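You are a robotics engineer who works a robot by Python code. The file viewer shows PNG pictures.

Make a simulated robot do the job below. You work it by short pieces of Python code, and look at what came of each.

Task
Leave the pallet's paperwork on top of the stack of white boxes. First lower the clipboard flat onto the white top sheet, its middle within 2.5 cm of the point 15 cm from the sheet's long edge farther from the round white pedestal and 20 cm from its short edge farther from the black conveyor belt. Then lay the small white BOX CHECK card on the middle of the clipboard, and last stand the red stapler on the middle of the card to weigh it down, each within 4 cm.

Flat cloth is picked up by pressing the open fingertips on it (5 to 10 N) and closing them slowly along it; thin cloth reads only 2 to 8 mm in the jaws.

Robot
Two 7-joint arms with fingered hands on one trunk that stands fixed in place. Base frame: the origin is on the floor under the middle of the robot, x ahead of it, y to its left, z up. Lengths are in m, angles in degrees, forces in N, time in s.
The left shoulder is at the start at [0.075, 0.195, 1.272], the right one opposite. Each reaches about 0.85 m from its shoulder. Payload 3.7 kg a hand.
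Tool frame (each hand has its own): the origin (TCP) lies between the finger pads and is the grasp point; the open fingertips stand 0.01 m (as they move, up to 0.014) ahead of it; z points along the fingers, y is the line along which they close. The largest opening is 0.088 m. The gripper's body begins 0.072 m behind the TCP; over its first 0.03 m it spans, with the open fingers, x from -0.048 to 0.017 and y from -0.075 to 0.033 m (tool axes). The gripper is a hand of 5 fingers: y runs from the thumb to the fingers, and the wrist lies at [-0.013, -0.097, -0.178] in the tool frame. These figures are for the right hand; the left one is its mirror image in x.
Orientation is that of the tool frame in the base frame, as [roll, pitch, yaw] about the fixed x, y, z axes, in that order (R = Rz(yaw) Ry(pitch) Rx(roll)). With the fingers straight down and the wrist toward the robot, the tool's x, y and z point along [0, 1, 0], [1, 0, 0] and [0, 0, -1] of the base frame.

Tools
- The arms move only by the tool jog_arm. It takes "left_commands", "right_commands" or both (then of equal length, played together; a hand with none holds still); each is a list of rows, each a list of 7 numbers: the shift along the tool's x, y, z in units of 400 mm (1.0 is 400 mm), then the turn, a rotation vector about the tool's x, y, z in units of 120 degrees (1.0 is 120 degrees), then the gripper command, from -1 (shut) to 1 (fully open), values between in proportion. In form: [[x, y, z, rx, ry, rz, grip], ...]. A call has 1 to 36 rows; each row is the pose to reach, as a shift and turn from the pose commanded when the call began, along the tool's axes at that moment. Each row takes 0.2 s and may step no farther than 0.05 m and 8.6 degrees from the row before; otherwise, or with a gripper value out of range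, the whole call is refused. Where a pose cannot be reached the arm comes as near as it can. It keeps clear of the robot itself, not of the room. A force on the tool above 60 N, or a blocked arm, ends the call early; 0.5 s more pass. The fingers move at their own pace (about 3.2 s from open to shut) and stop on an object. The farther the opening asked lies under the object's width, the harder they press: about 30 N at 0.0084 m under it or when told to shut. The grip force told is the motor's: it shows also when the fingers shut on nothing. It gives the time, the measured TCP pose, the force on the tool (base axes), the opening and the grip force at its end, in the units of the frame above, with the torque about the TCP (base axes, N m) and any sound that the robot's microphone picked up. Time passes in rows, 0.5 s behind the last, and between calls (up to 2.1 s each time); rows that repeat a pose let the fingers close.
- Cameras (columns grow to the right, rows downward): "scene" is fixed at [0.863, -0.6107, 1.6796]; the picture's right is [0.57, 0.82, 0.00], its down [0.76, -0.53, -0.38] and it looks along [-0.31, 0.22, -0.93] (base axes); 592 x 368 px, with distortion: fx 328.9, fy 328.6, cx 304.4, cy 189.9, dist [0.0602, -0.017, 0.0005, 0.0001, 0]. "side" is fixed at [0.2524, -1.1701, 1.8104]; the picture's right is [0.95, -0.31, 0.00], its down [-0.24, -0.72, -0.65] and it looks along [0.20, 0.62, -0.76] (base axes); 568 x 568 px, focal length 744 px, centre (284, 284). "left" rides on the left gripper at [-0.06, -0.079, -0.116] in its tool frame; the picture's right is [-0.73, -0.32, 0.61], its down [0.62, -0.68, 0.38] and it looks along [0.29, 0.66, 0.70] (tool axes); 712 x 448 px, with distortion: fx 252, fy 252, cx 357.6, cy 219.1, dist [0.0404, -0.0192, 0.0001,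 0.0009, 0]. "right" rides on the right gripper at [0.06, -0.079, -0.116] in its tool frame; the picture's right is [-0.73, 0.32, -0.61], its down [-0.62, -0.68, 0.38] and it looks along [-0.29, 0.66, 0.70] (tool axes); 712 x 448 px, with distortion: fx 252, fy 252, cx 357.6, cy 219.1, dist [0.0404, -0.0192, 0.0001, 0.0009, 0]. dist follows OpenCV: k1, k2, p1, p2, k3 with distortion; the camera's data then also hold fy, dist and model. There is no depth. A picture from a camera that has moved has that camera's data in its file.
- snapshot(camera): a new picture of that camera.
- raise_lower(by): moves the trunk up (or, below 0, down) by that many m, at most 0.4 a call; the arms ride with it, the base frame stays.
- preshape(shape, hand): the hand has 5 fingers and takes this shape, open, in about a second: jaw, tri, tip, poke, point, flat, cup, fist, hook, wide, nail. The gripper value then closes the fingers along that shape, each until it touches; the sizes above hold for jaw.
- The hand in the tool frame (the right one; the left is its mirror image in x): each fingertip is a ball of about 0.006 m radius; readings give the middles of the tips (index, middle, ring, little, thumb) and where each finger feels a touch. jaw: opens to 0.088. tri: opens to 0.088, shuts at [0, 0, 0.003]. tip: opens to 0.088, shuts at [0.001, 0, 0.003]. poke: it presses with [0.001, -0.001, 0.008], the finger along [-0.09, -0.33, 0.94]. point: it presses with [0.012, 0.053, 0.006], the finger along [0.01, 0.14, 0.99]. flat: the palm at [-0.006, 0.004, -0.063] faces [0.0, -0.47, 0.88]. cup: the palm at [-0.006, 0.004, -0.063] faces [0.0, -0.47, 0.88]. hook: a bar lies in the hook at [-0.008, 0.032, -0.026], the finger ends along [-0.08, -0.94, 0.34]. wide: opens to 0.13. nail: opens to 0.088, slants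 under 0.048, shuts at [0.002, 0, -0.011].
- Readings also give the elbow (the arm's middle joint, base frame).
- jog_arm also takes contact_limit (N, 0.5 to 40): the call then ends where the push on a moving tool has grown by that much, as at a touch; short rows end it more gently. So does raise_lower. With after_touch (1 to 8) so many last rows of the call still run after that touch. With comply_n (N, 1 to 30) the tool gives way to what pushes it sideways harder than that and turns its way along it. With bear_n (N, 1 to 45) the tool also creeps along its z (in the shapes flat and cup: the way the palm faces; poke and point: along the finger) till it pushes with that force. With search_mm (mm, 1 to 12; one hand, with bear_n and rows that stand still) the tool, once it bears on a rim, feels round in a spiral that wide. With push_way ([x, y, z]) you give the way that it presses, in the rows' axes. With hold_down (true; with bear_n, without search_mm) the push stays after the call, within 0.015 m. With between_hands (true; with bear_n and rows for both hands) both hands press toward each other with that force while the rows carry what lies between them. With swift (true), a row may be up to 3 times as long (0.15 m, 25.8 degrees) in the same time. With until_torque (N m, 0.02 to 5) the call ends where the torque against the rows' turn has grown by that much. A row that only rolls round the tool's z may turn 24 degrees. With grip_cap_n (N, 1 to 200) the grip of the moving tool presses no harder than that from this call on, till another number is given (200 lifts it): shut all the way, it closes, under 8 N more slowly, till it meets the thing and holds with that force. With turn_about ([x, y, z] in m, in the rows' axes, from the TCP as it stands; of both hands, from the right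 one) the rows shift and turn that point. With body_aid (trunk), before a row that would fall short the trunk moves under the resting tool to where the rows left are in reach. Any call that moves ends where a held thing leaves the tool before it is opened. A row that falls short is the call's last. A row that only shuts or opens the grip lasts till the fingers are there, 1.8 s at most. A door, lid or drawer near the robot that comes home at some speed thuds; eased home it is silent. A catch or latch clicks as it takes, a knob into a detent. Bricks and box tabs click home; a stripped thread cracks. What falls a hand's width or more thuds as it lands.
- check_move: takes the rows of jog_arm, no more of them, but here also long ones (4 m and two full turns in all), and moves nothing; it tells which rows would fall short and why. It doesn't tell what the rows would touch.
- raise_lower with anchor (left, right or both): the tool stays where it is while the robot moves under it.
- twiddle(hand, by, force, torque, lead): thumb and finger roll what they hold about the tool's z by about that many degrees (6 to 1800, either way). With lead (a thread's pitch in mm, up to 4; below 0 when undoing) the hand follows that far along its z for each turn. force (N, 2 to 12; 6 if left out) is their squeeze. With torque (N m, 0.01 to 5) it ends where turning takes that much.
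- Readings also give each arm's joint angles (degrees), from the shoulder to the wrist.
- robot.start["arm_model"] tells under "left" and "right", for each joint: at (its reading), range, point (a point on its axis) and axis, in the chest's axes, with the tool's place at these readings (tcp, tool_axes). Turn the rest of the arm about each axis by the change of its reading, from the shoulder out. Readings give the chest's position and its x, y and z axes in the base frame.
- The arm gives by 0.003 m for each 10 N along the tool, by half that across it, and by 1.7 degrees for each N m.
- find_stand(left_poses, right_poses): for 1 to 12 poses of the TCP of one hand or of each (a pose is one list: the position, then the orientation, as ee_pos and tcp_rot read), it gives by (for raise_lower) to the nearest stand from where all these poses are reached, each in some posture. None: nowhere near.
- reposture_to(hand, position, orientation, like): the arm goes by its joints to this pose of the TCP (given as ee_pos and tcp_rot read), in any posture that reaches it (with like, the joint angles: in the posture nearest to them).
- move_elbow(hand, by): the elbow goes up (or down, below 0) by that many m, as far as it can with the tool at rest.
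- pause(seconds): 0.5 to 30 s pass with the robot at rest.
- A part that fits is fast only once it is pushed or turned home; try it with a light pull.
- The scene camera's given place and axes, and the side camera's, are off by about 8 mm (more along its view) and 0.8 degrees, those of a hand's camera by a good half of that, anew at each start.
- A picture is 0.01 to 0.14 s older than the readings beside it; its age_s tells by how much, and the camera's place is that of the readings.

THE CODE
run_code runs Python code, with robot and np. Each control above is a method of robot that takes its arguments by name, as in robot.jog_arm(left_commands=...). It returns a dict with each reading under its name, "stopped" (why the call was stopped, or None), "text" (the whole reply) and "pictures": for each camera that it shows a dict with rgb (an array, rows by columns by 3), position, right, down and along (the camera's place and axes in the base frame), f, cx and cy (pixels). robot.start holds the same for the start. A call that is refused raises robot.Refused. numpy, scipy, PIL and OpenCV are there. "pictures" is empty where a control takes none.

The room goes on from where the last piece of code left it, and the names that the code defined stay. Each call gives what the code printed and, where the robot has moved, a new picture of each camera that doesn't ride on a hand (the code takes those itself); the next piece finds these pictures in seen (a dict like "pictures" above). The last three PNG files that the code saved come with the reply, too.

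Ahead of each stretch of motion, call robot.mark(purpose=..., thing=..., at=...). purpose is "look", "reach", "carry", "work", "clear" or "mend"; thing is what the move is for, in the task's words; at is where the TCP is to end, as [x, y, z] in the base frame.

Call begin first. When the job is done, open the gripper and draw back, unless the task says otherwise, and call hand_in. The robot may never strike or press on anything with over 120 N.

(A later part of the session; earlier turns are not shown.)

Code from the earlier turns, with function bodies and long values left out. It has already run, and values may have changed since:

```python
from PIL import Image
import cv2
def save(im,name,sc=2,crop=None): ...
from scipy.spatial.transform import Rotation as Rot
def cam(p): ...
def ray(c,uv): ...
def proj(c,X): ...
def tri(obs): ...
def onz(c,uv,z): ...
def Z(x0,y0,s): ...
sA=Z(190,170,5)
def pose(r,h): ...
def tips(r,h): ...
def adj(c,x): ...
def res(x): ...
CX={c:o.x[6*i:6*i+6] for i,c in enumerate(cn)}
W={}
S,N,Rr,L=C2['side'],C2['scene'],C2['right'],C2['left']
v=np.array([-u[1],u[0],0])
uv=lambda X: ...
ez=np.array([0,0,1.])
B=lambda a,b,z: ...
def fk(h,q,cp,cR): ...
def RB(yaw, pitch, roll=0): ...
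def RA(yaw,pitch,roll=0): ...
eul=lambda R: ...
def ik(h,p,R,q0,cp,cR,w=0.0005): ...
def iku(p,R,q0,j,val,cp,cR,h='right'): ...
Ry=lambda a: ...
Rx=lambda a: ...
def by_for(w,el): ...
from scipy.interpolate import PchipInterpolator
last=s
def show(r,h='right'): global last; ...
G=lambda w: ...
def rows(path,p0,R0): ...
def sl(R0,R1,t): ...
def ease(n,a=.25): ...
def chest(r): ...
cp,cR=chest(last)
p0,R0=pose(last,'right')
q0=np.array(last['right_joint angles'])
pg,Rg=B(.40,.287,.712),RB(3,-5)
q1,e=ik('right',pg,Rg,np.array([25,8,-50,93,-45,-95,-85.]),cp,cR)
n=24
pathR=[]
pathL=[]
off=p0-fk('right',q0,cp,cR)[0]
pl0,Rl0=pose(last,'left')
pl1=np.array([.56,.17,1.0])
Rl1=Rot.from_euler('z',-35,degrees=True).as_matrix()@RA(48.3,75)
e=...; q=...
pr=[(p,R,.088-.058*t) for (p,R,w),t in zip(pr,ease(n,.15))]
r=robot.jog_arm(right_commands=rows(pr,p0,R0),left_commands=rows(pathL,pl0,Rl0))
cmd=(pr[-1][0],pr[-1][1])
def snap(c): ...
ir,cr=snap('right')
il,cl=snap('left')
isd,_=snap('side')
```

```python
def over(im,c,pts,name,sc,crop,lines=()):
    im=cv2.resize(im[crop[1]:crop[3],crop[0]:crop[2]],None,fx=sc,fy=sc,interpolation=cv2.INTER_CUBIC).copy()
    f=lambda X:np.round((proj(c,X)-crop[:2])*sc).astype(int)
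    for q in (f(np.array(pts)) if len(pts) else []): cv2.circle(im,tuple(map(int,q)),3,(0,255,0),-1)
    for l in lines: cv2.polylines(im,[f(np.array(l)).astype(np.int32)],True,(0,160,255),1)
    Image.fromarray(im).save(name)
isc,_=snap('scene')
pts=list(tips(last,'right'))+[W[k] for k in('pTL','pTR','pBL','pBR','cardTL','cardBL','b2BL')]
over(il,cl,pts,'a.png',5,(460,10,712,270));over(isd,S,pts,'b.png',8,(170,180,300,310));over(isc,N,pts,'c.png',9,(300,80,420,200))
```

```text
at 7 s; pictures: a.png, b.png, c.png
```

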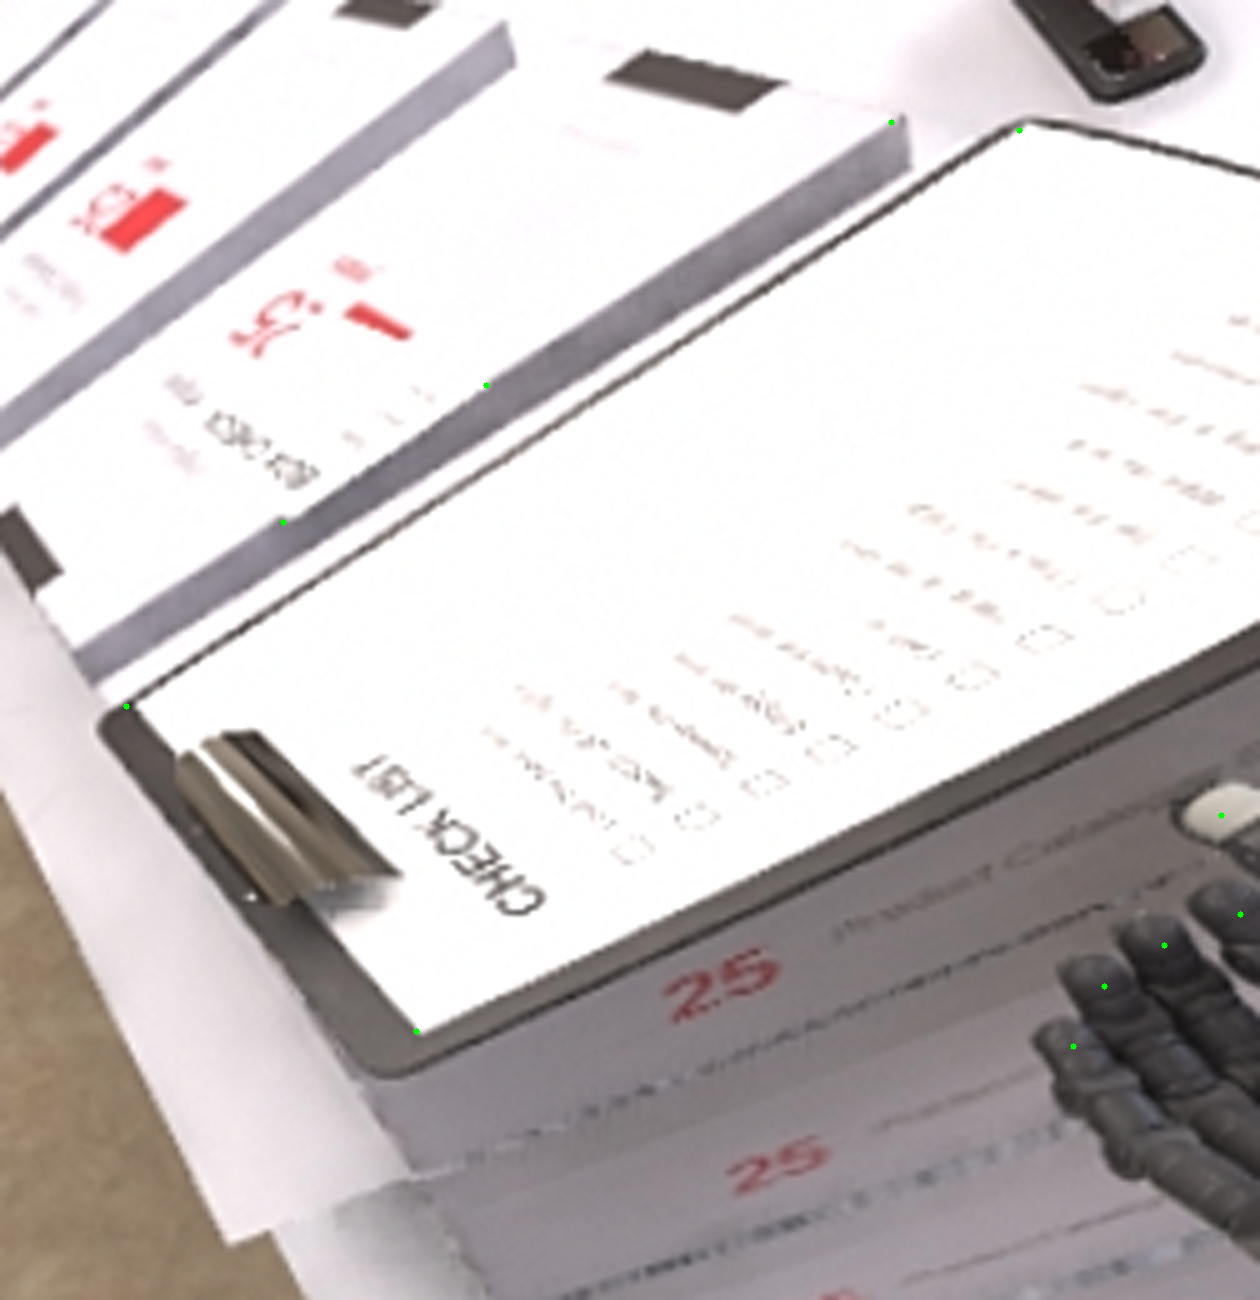

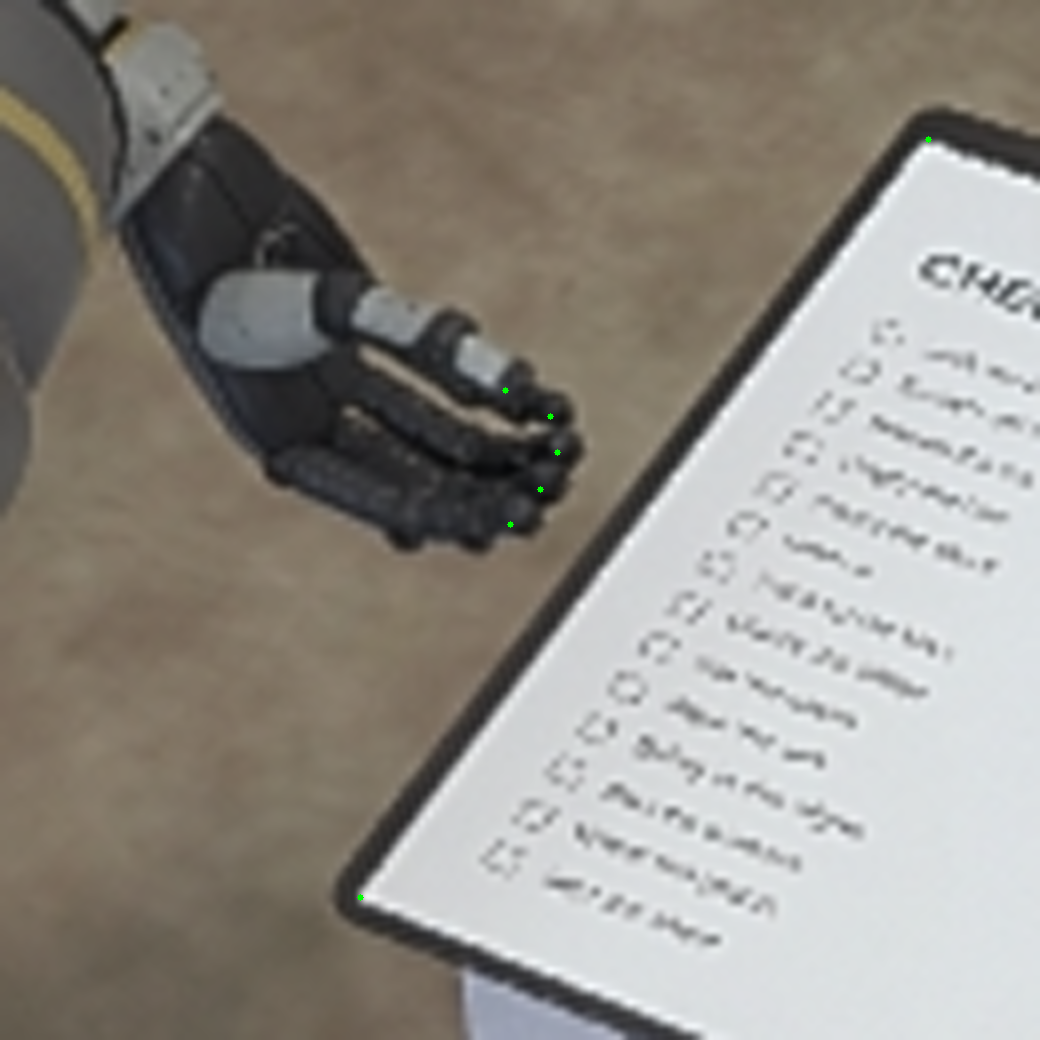

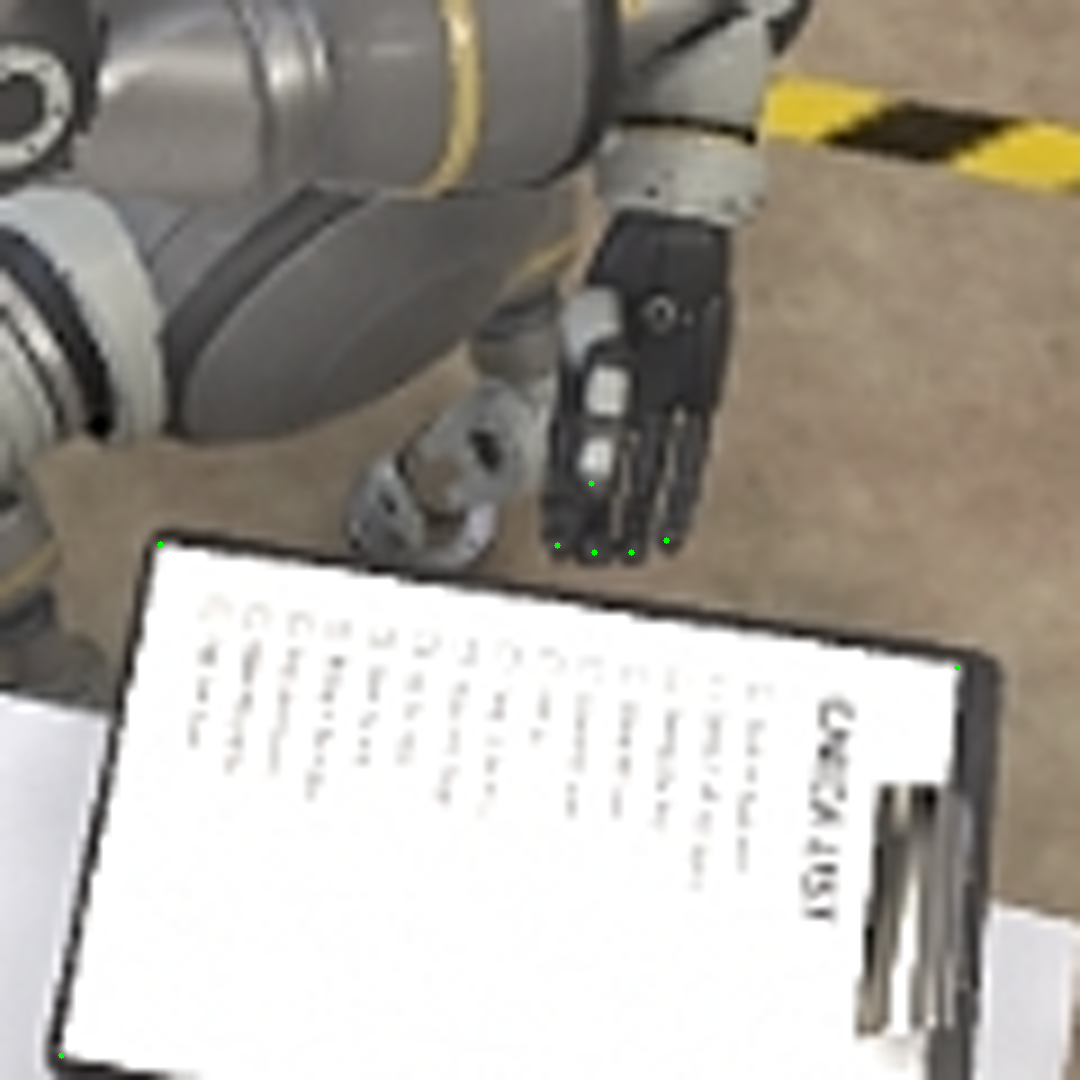

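```python
def go(path,base=None,check=False,**kw):
    global cmd
    p0,R0=base if base is not None else pose(last,'right')
    rw=rows(path,p0,R0)
    if check: print(robot.check_move(right_commands=rw)['text']); return
    r=robot.jog_arm(right_commands=rw,**kw); show(r); cmd=(path[-1][0],path[-1][1]); return r
def seg(p0,R0,w0,p1,R1,w1,n,a=.25): return [(p0+(p1-p0)*t,sl(R0,R1,t),w0+(w1-w0)*t) for t in (ease(n,a) if a else np.arange(1,n+1)/n)]
def mark(pu,th,p): robot.mark(purpose=pu,thing=th,at=[float(x) for x in p])
p0,R0=pose(last,'right');pg=B(.461,.291,.7165);Rg=RB(3,-6)
mark('reach','clipboard',pg)
path=[(p+ez*(pg[2]-p[2])*.6,R,w) for p,R,w in seg(p0,R0,.03,pg,Rg,.022,7)]
r=go(path,contact_limit=5)
if not r['stopped']:
    r=go([(pg,Rg,0)]*2,base=cmd); print(r['text'])
il,cl=snap('left');isd,_=snap('side');pts=list(tips(last,'right'))+[W[k] for k in('pTL','pTR','pBL','pBR')]
over(il,cl,pts,'a.png',5,(460,10,712,270));over(isd,S,pts,'b.png',5,(170,170,400,350))
```

```text
t 10.1 stopped None | uvz [0.4606 0.2921 0.7167] z-axis [0.9934 0.0546 0.1011] F [-0.4, 0.3, -0.5] T [0.03, 0.01, 0.0] open 0.0232 gf 0.1 q [46.7, 20.9, -81.0, 92.0, -20.8, -106.6, -64.3] elbow [0.301, -0.2868, 0.8881]
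   right joints allow a turn about the tool's z of [170.0, -100.0]
t 11.8 stopped None | uvz [0.4605 0.2921 0.7163] z-axis [0.9932 0.0584 0.1011] F [0.1, 0.1, 0.1] T [-0.11, 0.16, -0.04] open 0.0008 gf 30.2 q [46.7, 20.8, -81.0, 91.9, -20.7, -106.6, -64.4] elbow [0.301, -0.2868, 0.8881]
   left_mean force [-0.01, 0.12, -0.1]
   right_mean force [0.09, -0.1, -0.19]
   right_touch [[0.0054, 0.0016, 0.0036], [-0.0085, 0.0021, 0.0026], [-0.0229, 0.0031, -0.0005], [-0.0355, 0.0015, -0.0094], [-0.0006, -0.002, 0.0006]]
   right joints allow a turn about the tool's z of [170.0, -100.0]
time_s: 11.8
left_ee_pos: [0.561, 0.171, 0.9971]
left_tcp_rot: [164.9, 0.1, 55.2]
left_wrist_force: [-0.4, -0.7, 1.3]
left_mean force: [-0.01, 0.12, -0.1]
left_torque: [-0.03, 0.01, 0.0]
left_opening: 0.0876
left_grip_force: 0.0
left_shape: jaw
left_fingertips: [[-0.0055, 0.0486, 0.0017], [0.0091, 0.05, 0.003], [0.0228, 0.0501, 0.0001], [0.0359, 0.048, -0.0162], [0.0006, -0.0497, 0.0013]]
left_joint angles: [90.1, 73.5, -74.0, 132.4, 58.7, -45.2, 33.7]
left_elbow: [0.2681, 0.5061, 1.1367]
right_ee_pos: [0.5244, -0.1497, 0.7163]
right_tcp_rot: [-84.2, -0.4, -135.0]
right_wrist_force: [0.1, 0.1, 0.1]
right_mean force: [0.09, -0.1, -0.19]
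right_torque: [-0.11, 0.16, -0.04]
right_opening: 0.0008
right_grip_force: 30.2
right_shape: jaw
right_fingertips: [[0.0052, 0.0053, 0.0027], [-0.0086, 0.0061, 0.0016], [-0.0227, 0.0068, -0.0001], [-0.0364, 0.0034, -0.0095], [-0.0002, -0.0054, 0.0019]]
right_touch: [[0.0054, 0.0016, 0.0036], [-0.0085, 0.0021, 0.0026], [-0.0229, 0.0031, -0.0005], [-0.0355, 0.0015, -0.0094], [-0.0006, -0.002, 0.0006]]
right_joint angles: [46.7, 20.8, -81.0, 91.9, -20.7, -106.6, -64.4]
right_elbow: [0.301, -0.2868, 0.8881]
right joints allow a turn about the tool's z of: [170.0, -100.0]
trunk travel left (down, up): [-0.19, 0.226]
chest position: [0.1284, 0.001, 1.1763]
chest axes: [[0.9443, 0.0, -0.3292], [0.0, 1.0, 0.0], [0.3292, 0.0, 0.9443]]
at 12 s; pictures: scene, side, a.png, b.png
```

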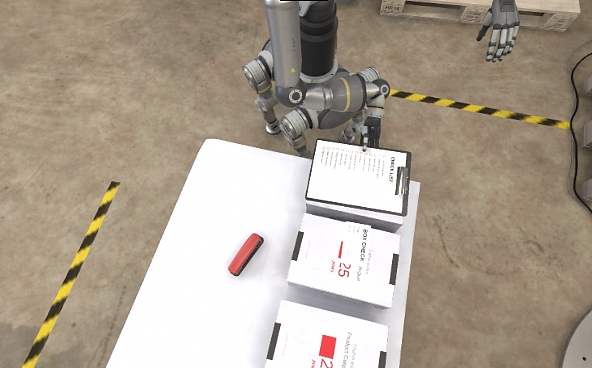

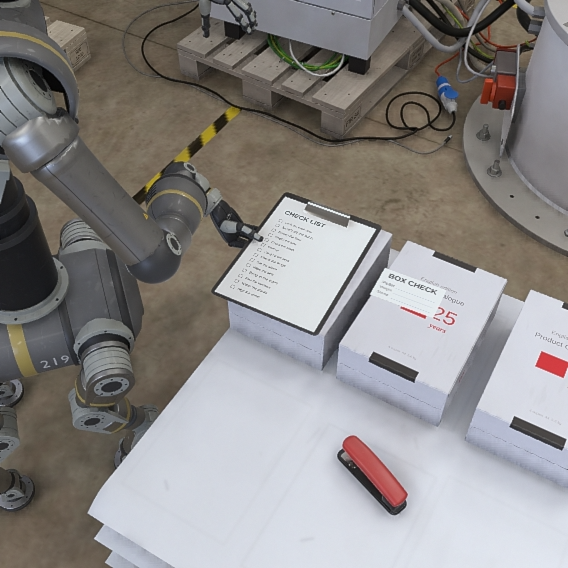

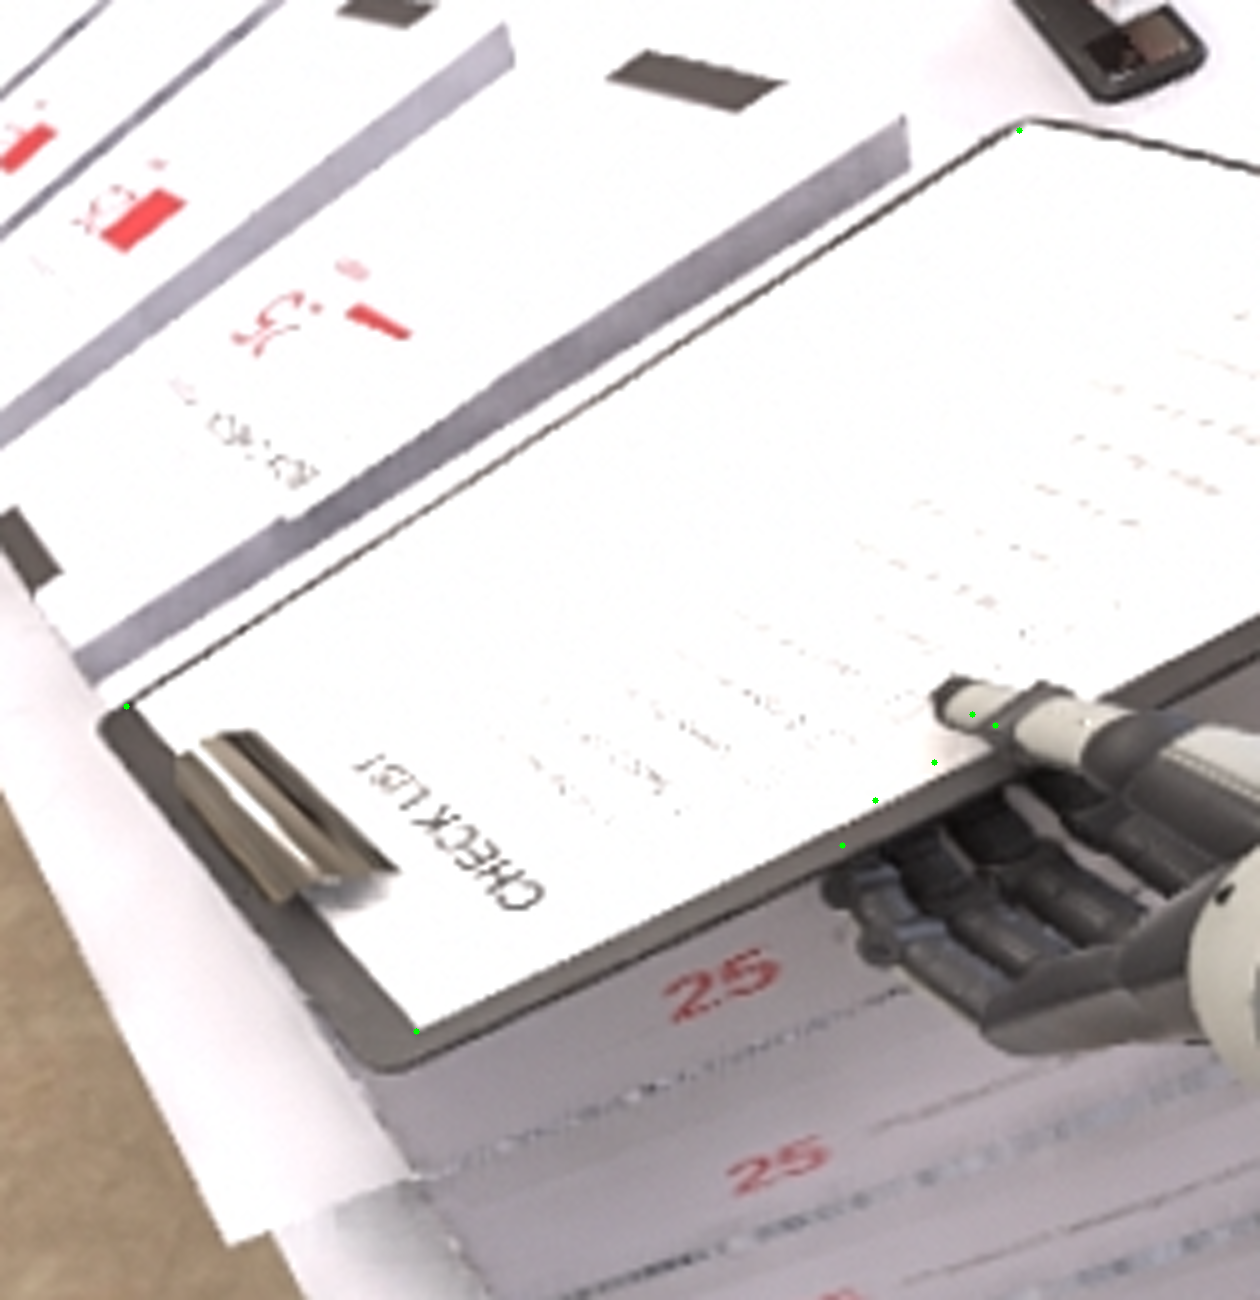

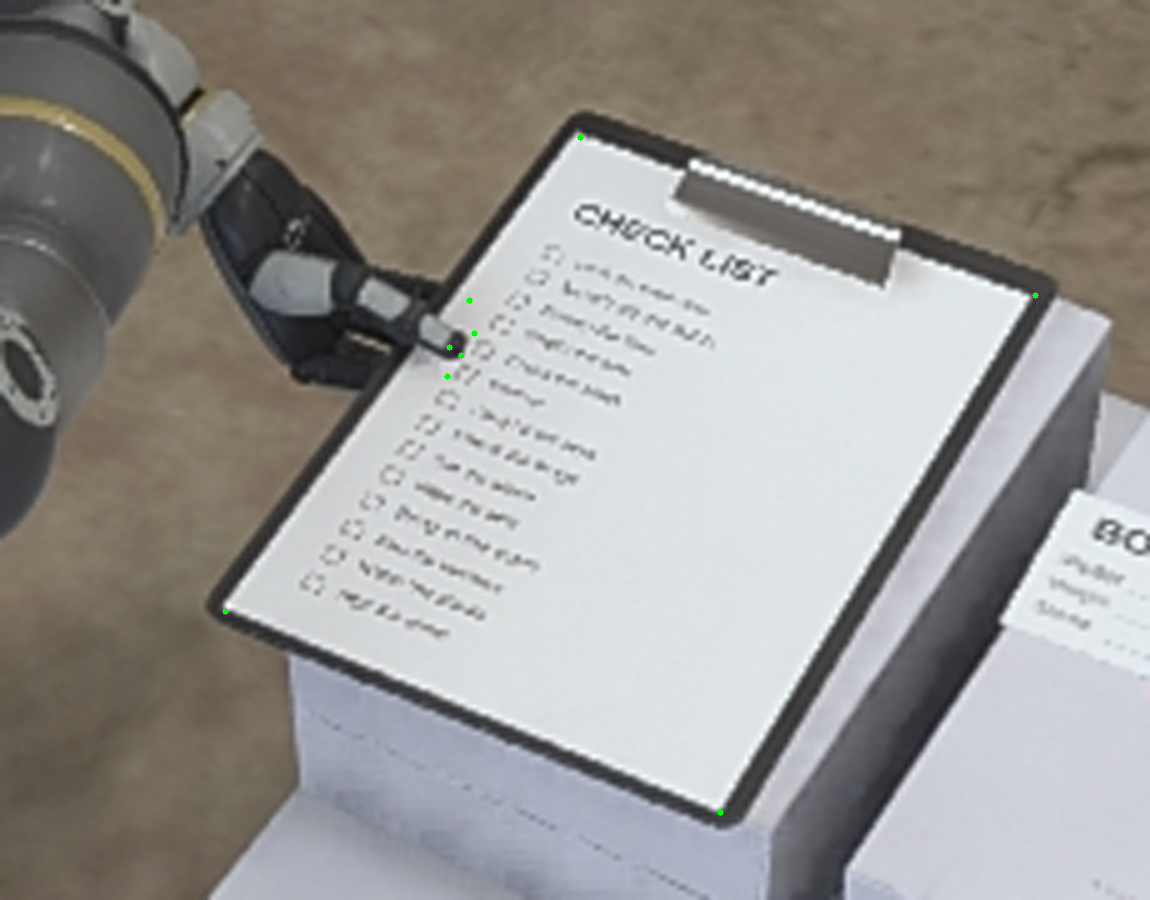

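```python
mark('carry','clipboard',B(.58,-.158,.62))
r=go(seg(pg,Rg,0,B(.461,.289,.755),RB(3,-11),0,7),base=cmd);print(r['right_fingertips'])
il,cl=snap('left');isd,_=snap('side');isc,_=snap('scene');pts=list(tips(last,'right'))+[W[k]+ez*.039 for k in('pTL','pTR','pBL','pBR')]
over(il,cl,pts,'a.png',4,(460,0,712,270));over(isd,S,pts,'b.png',5,(170,160,400,350));over(isc,N,pts,'c.png',8,(290,110,430,230))
```

```text
t 13.6 stopped None | uvz [0.4604 0.2907 0.756 ] z-axis [0.9806 0.0569 0.1874] F [-0.4, -0.4, -2.2] T [0.13, 0.21, 0.02] open 0.0001 gf 30.0 q [48.4, 21.9, -82.3, 96.8, -24.4, -112.7, -66.7] elbow [0.3074, -0.2919, 0.8919]
   right_touch [[0.0051, 0.0027, 0.0035], [-0.0067, 0.0019, 0.0037], [-0.0234, 0.0014, 0.0002], [-0.035, -0.0032, -0.0092], [0.0013, -0.0021, 0.001]]
   right joints allow a turn about the tool's z of [190.0, -120.0]
[[0.0055, 0.0059, 0.0037], [-0.0086, 0.0061, 0.0016], [-0.0231, 0.0051, 0.0], [-0.0362, 0.0027, -0.0102], [0.0007, -0.0054, 0.002]]
at 14 s; pictures: scene, side, a.png, b.png, c.png
```

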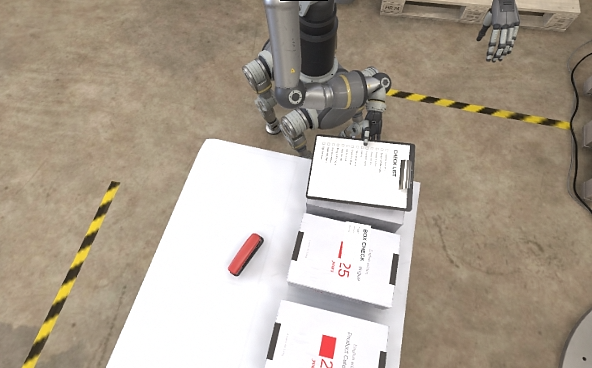

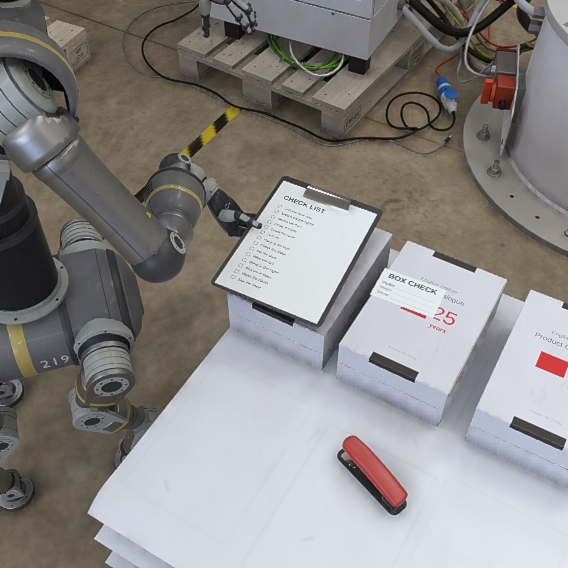

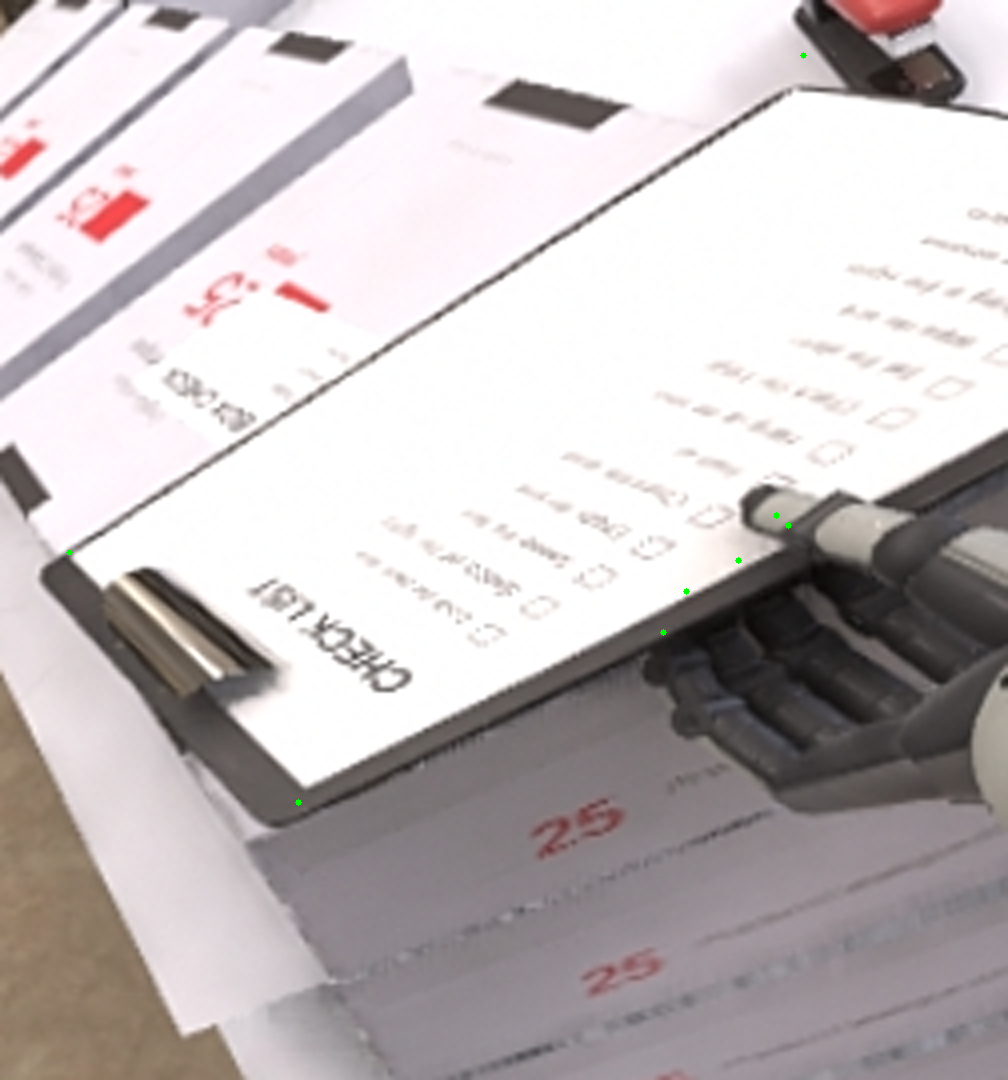

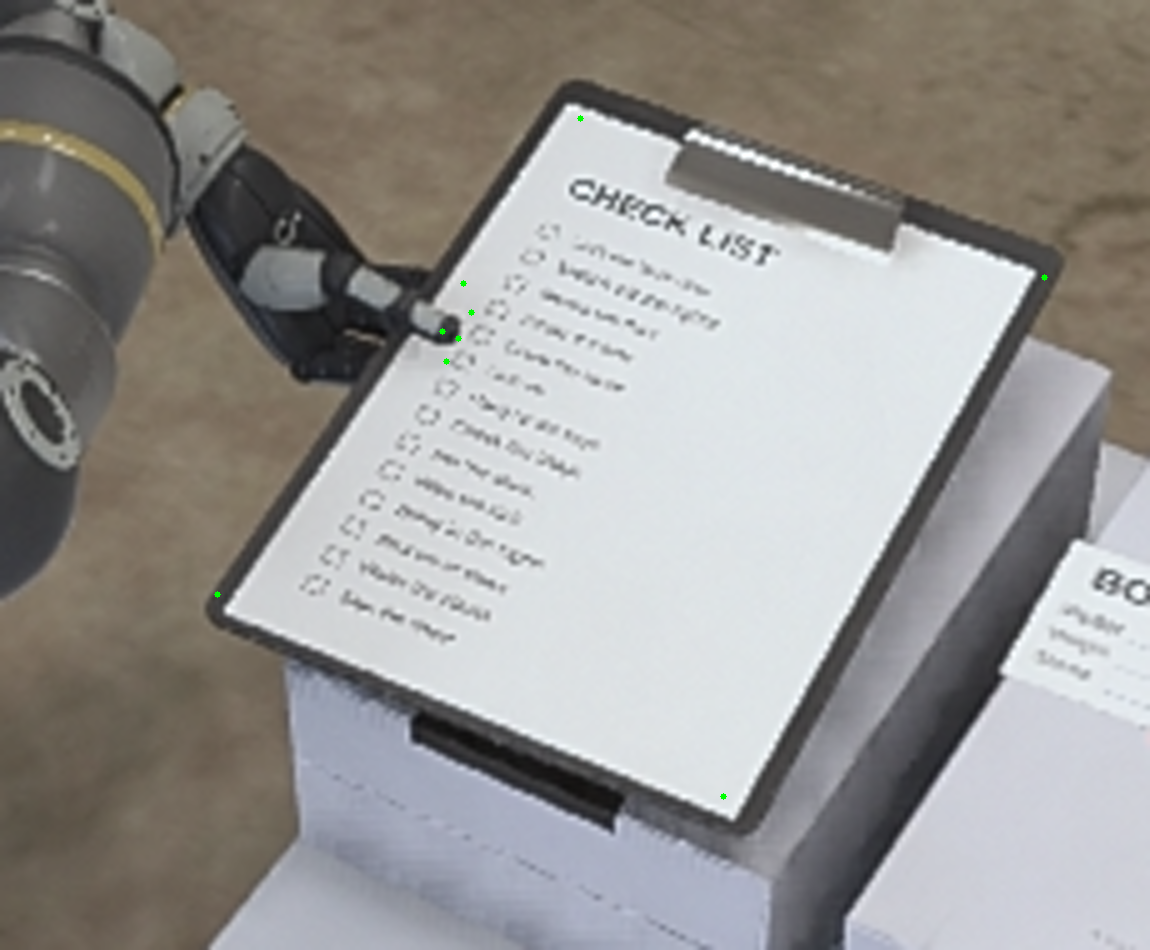

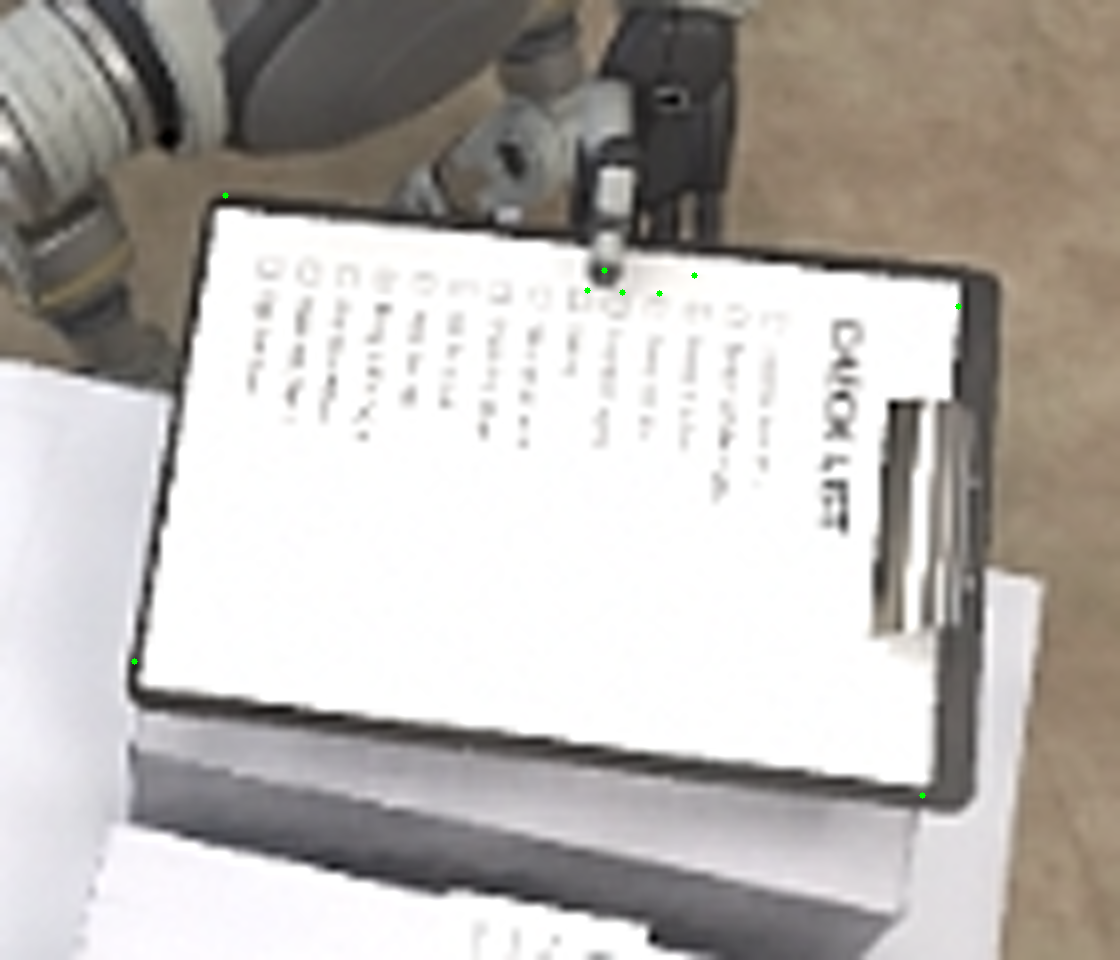

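```python
a=Z(170,160,5);b=Z(290,110,8)
def board(so,no):
    X=np.array([tri([(S,i),(N,j)])[0] for i,j in zip(so,no)]) # TL TR BR BL
    ex=(X[1]+X[2]-X[0]-X[3]);ex/=np.linalg.norm(ex);ey=(X[0]+X[1]-X[2]-X[3]);ey-=ex*(ex@ey);ey/=np.linalg.norm(ey)
    for x in X:print(uv(x))
    return X.mean(0)+ey*.005,np.array([ex,ey,np.cross(ex,ey)]).T
cb,Rb=board([a(568,103),a(1036,270),a(733,816),a(222,610)],[b(962,283),b(928,787),b(141,687),b(219,207)])
p,R=pose(last,'right');cbt=R.T@(cb-p);Rbt=R.T@Rb
print(uv(cb),uv(Rb[:,0]),uv(Rb[:,1]),cbt)
# board outline from first picture
print([uv(onz(S,sA(*q),.717)) for q in [(590,150),(900,257),(290,360),(800,560),(400,745)]])
```

```text
[0.4379 0.4281 0.7655]
[0.6484 0.4437 0.7574]
[0.6717 0.1492 0.7418]
[0.4621 0.1315 0.7515]
[0.5546 0.2931 0.7543] [ 0.996   0.0791 -0.0422] [-0.077   0.9958  0.0496] [0.0031 0.0193 0.0922]
[array([0.4868, 0.4478, 0.717 ]), array([0.6297, 0.4561, 0.717 ]), array([0.4424, 0.2783, 0.717 ]), array([0.6697, 0.2871, 0.717 ]), array([0.583 , 0.1316, 0.717 ])]
at 14 s; pictures: none, as the robot has not moved
```

```python
p0,R0=cmd;a0=uv(p0);p1=B(.582,-.165,.660);R1=RB(5.5,-9,-2)
n=26;path=[]
zf=PchipInterpolator([0,.12,.6,.8,1],[a0[2],.768,.765,.735,.66]);vf=PchipInterpolator([0,.6,.8,1],[a0[1],-.05,-.14,-.165]);uf=PchipInterpolator([0,.6,.85,1],[a0[0],.55,.578,.582])
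for t in ease(n,.2): path.append((B(float(uf(t)),float(vf(t)),float(zf(t))),sl(R0,R1,t),0))
print(uv((R1@Rbt)[:,0]),uv((R1@Rbt)[:,1]),uv(p1+R1@cbt))
txt=robot.check_move(right_commands=rows(path,*cmd))['text'];print(txt)
```

```text
[ 0.9913  0.1088 -0.0742] [-0.1079  0.994   0.0157] [ 0.676  -0.1597  0.6555]
every row is in reach
right fingertips at the last pose, as now bent (base frame): [[0.265, -0.551, 0.657], [0.273, -0.54, 0.656], [0.281, -0.528, 0.656], [0.282, -0.511, 0.657], [0.266, -0.545, 0.667]]
at 14 s; pictures: scene, side
```

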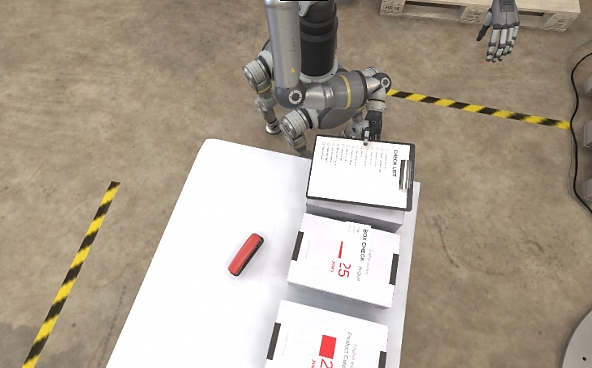

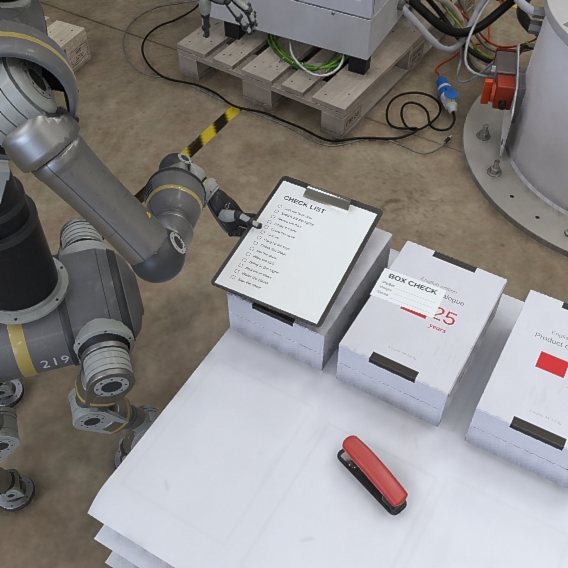

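```python
path=[(p+v*.006*t,R,w) for (p,R,w),t in zip(path,ease(n,.2))]
r=go(path,base=cmd);print(r['right_fingertips'])
def rect(c,R,a,b,off=0): return [c+R@np.array([i*a,j*b+off,0]) for i,j in((-1,1),(1,1),(1,-1),(-1,-1))]
ir,cr=snap('right');isd,_=snap('side');isc,_=snap('scene');p,R=pose(last,'right')
pts=rect(p+R@cbt,R@Rbt,.105,.1485,-.005)
over(ir,cr,pts,'a.png',2,(0,0,712,448));over(isd,S,pts,'b.png',4,(80,340,420,568));over(isc,N,pts,'c.png',7,(140,110,300,280))
```

```text
t 19.1 stopped None | uvz [ 0.5819 -0.158   0.6614] z-axis [0.9829 0.0976 0.1563] F [-0.2, -0.1, -2.4] T [0.11, 0.21, -0.01] open 0.0001 gf 30.5 q [3.1, 68.2, -70.0, 93.1, -44.9, -76.2, -23.5] elbow [0.1146, -0.4951, 1.0217]
   right_touch [[0.0055, 0.0026, 0.0039], [-0.0055, 0.0035, 0.0046], [-0.022, 0.0014, 0.0007], [-0.0352, -0.0039, -0.0084], [-0.0005, -0.002, 0.0012]]
   right joints allow a turn about the tool's z of [110.0, -130.0]
[[0.0055, 0.0059, 0.0037], [-0.0086, 0.0061, 0.0016], [-0.0226, 0.0048, 0.0001], [-0.0351, 0.0022, -0.0103], [0.0007, -0.0054, 0.002]]
at 19 s; pictures: scene, side, a.png, b.png, c.png
```

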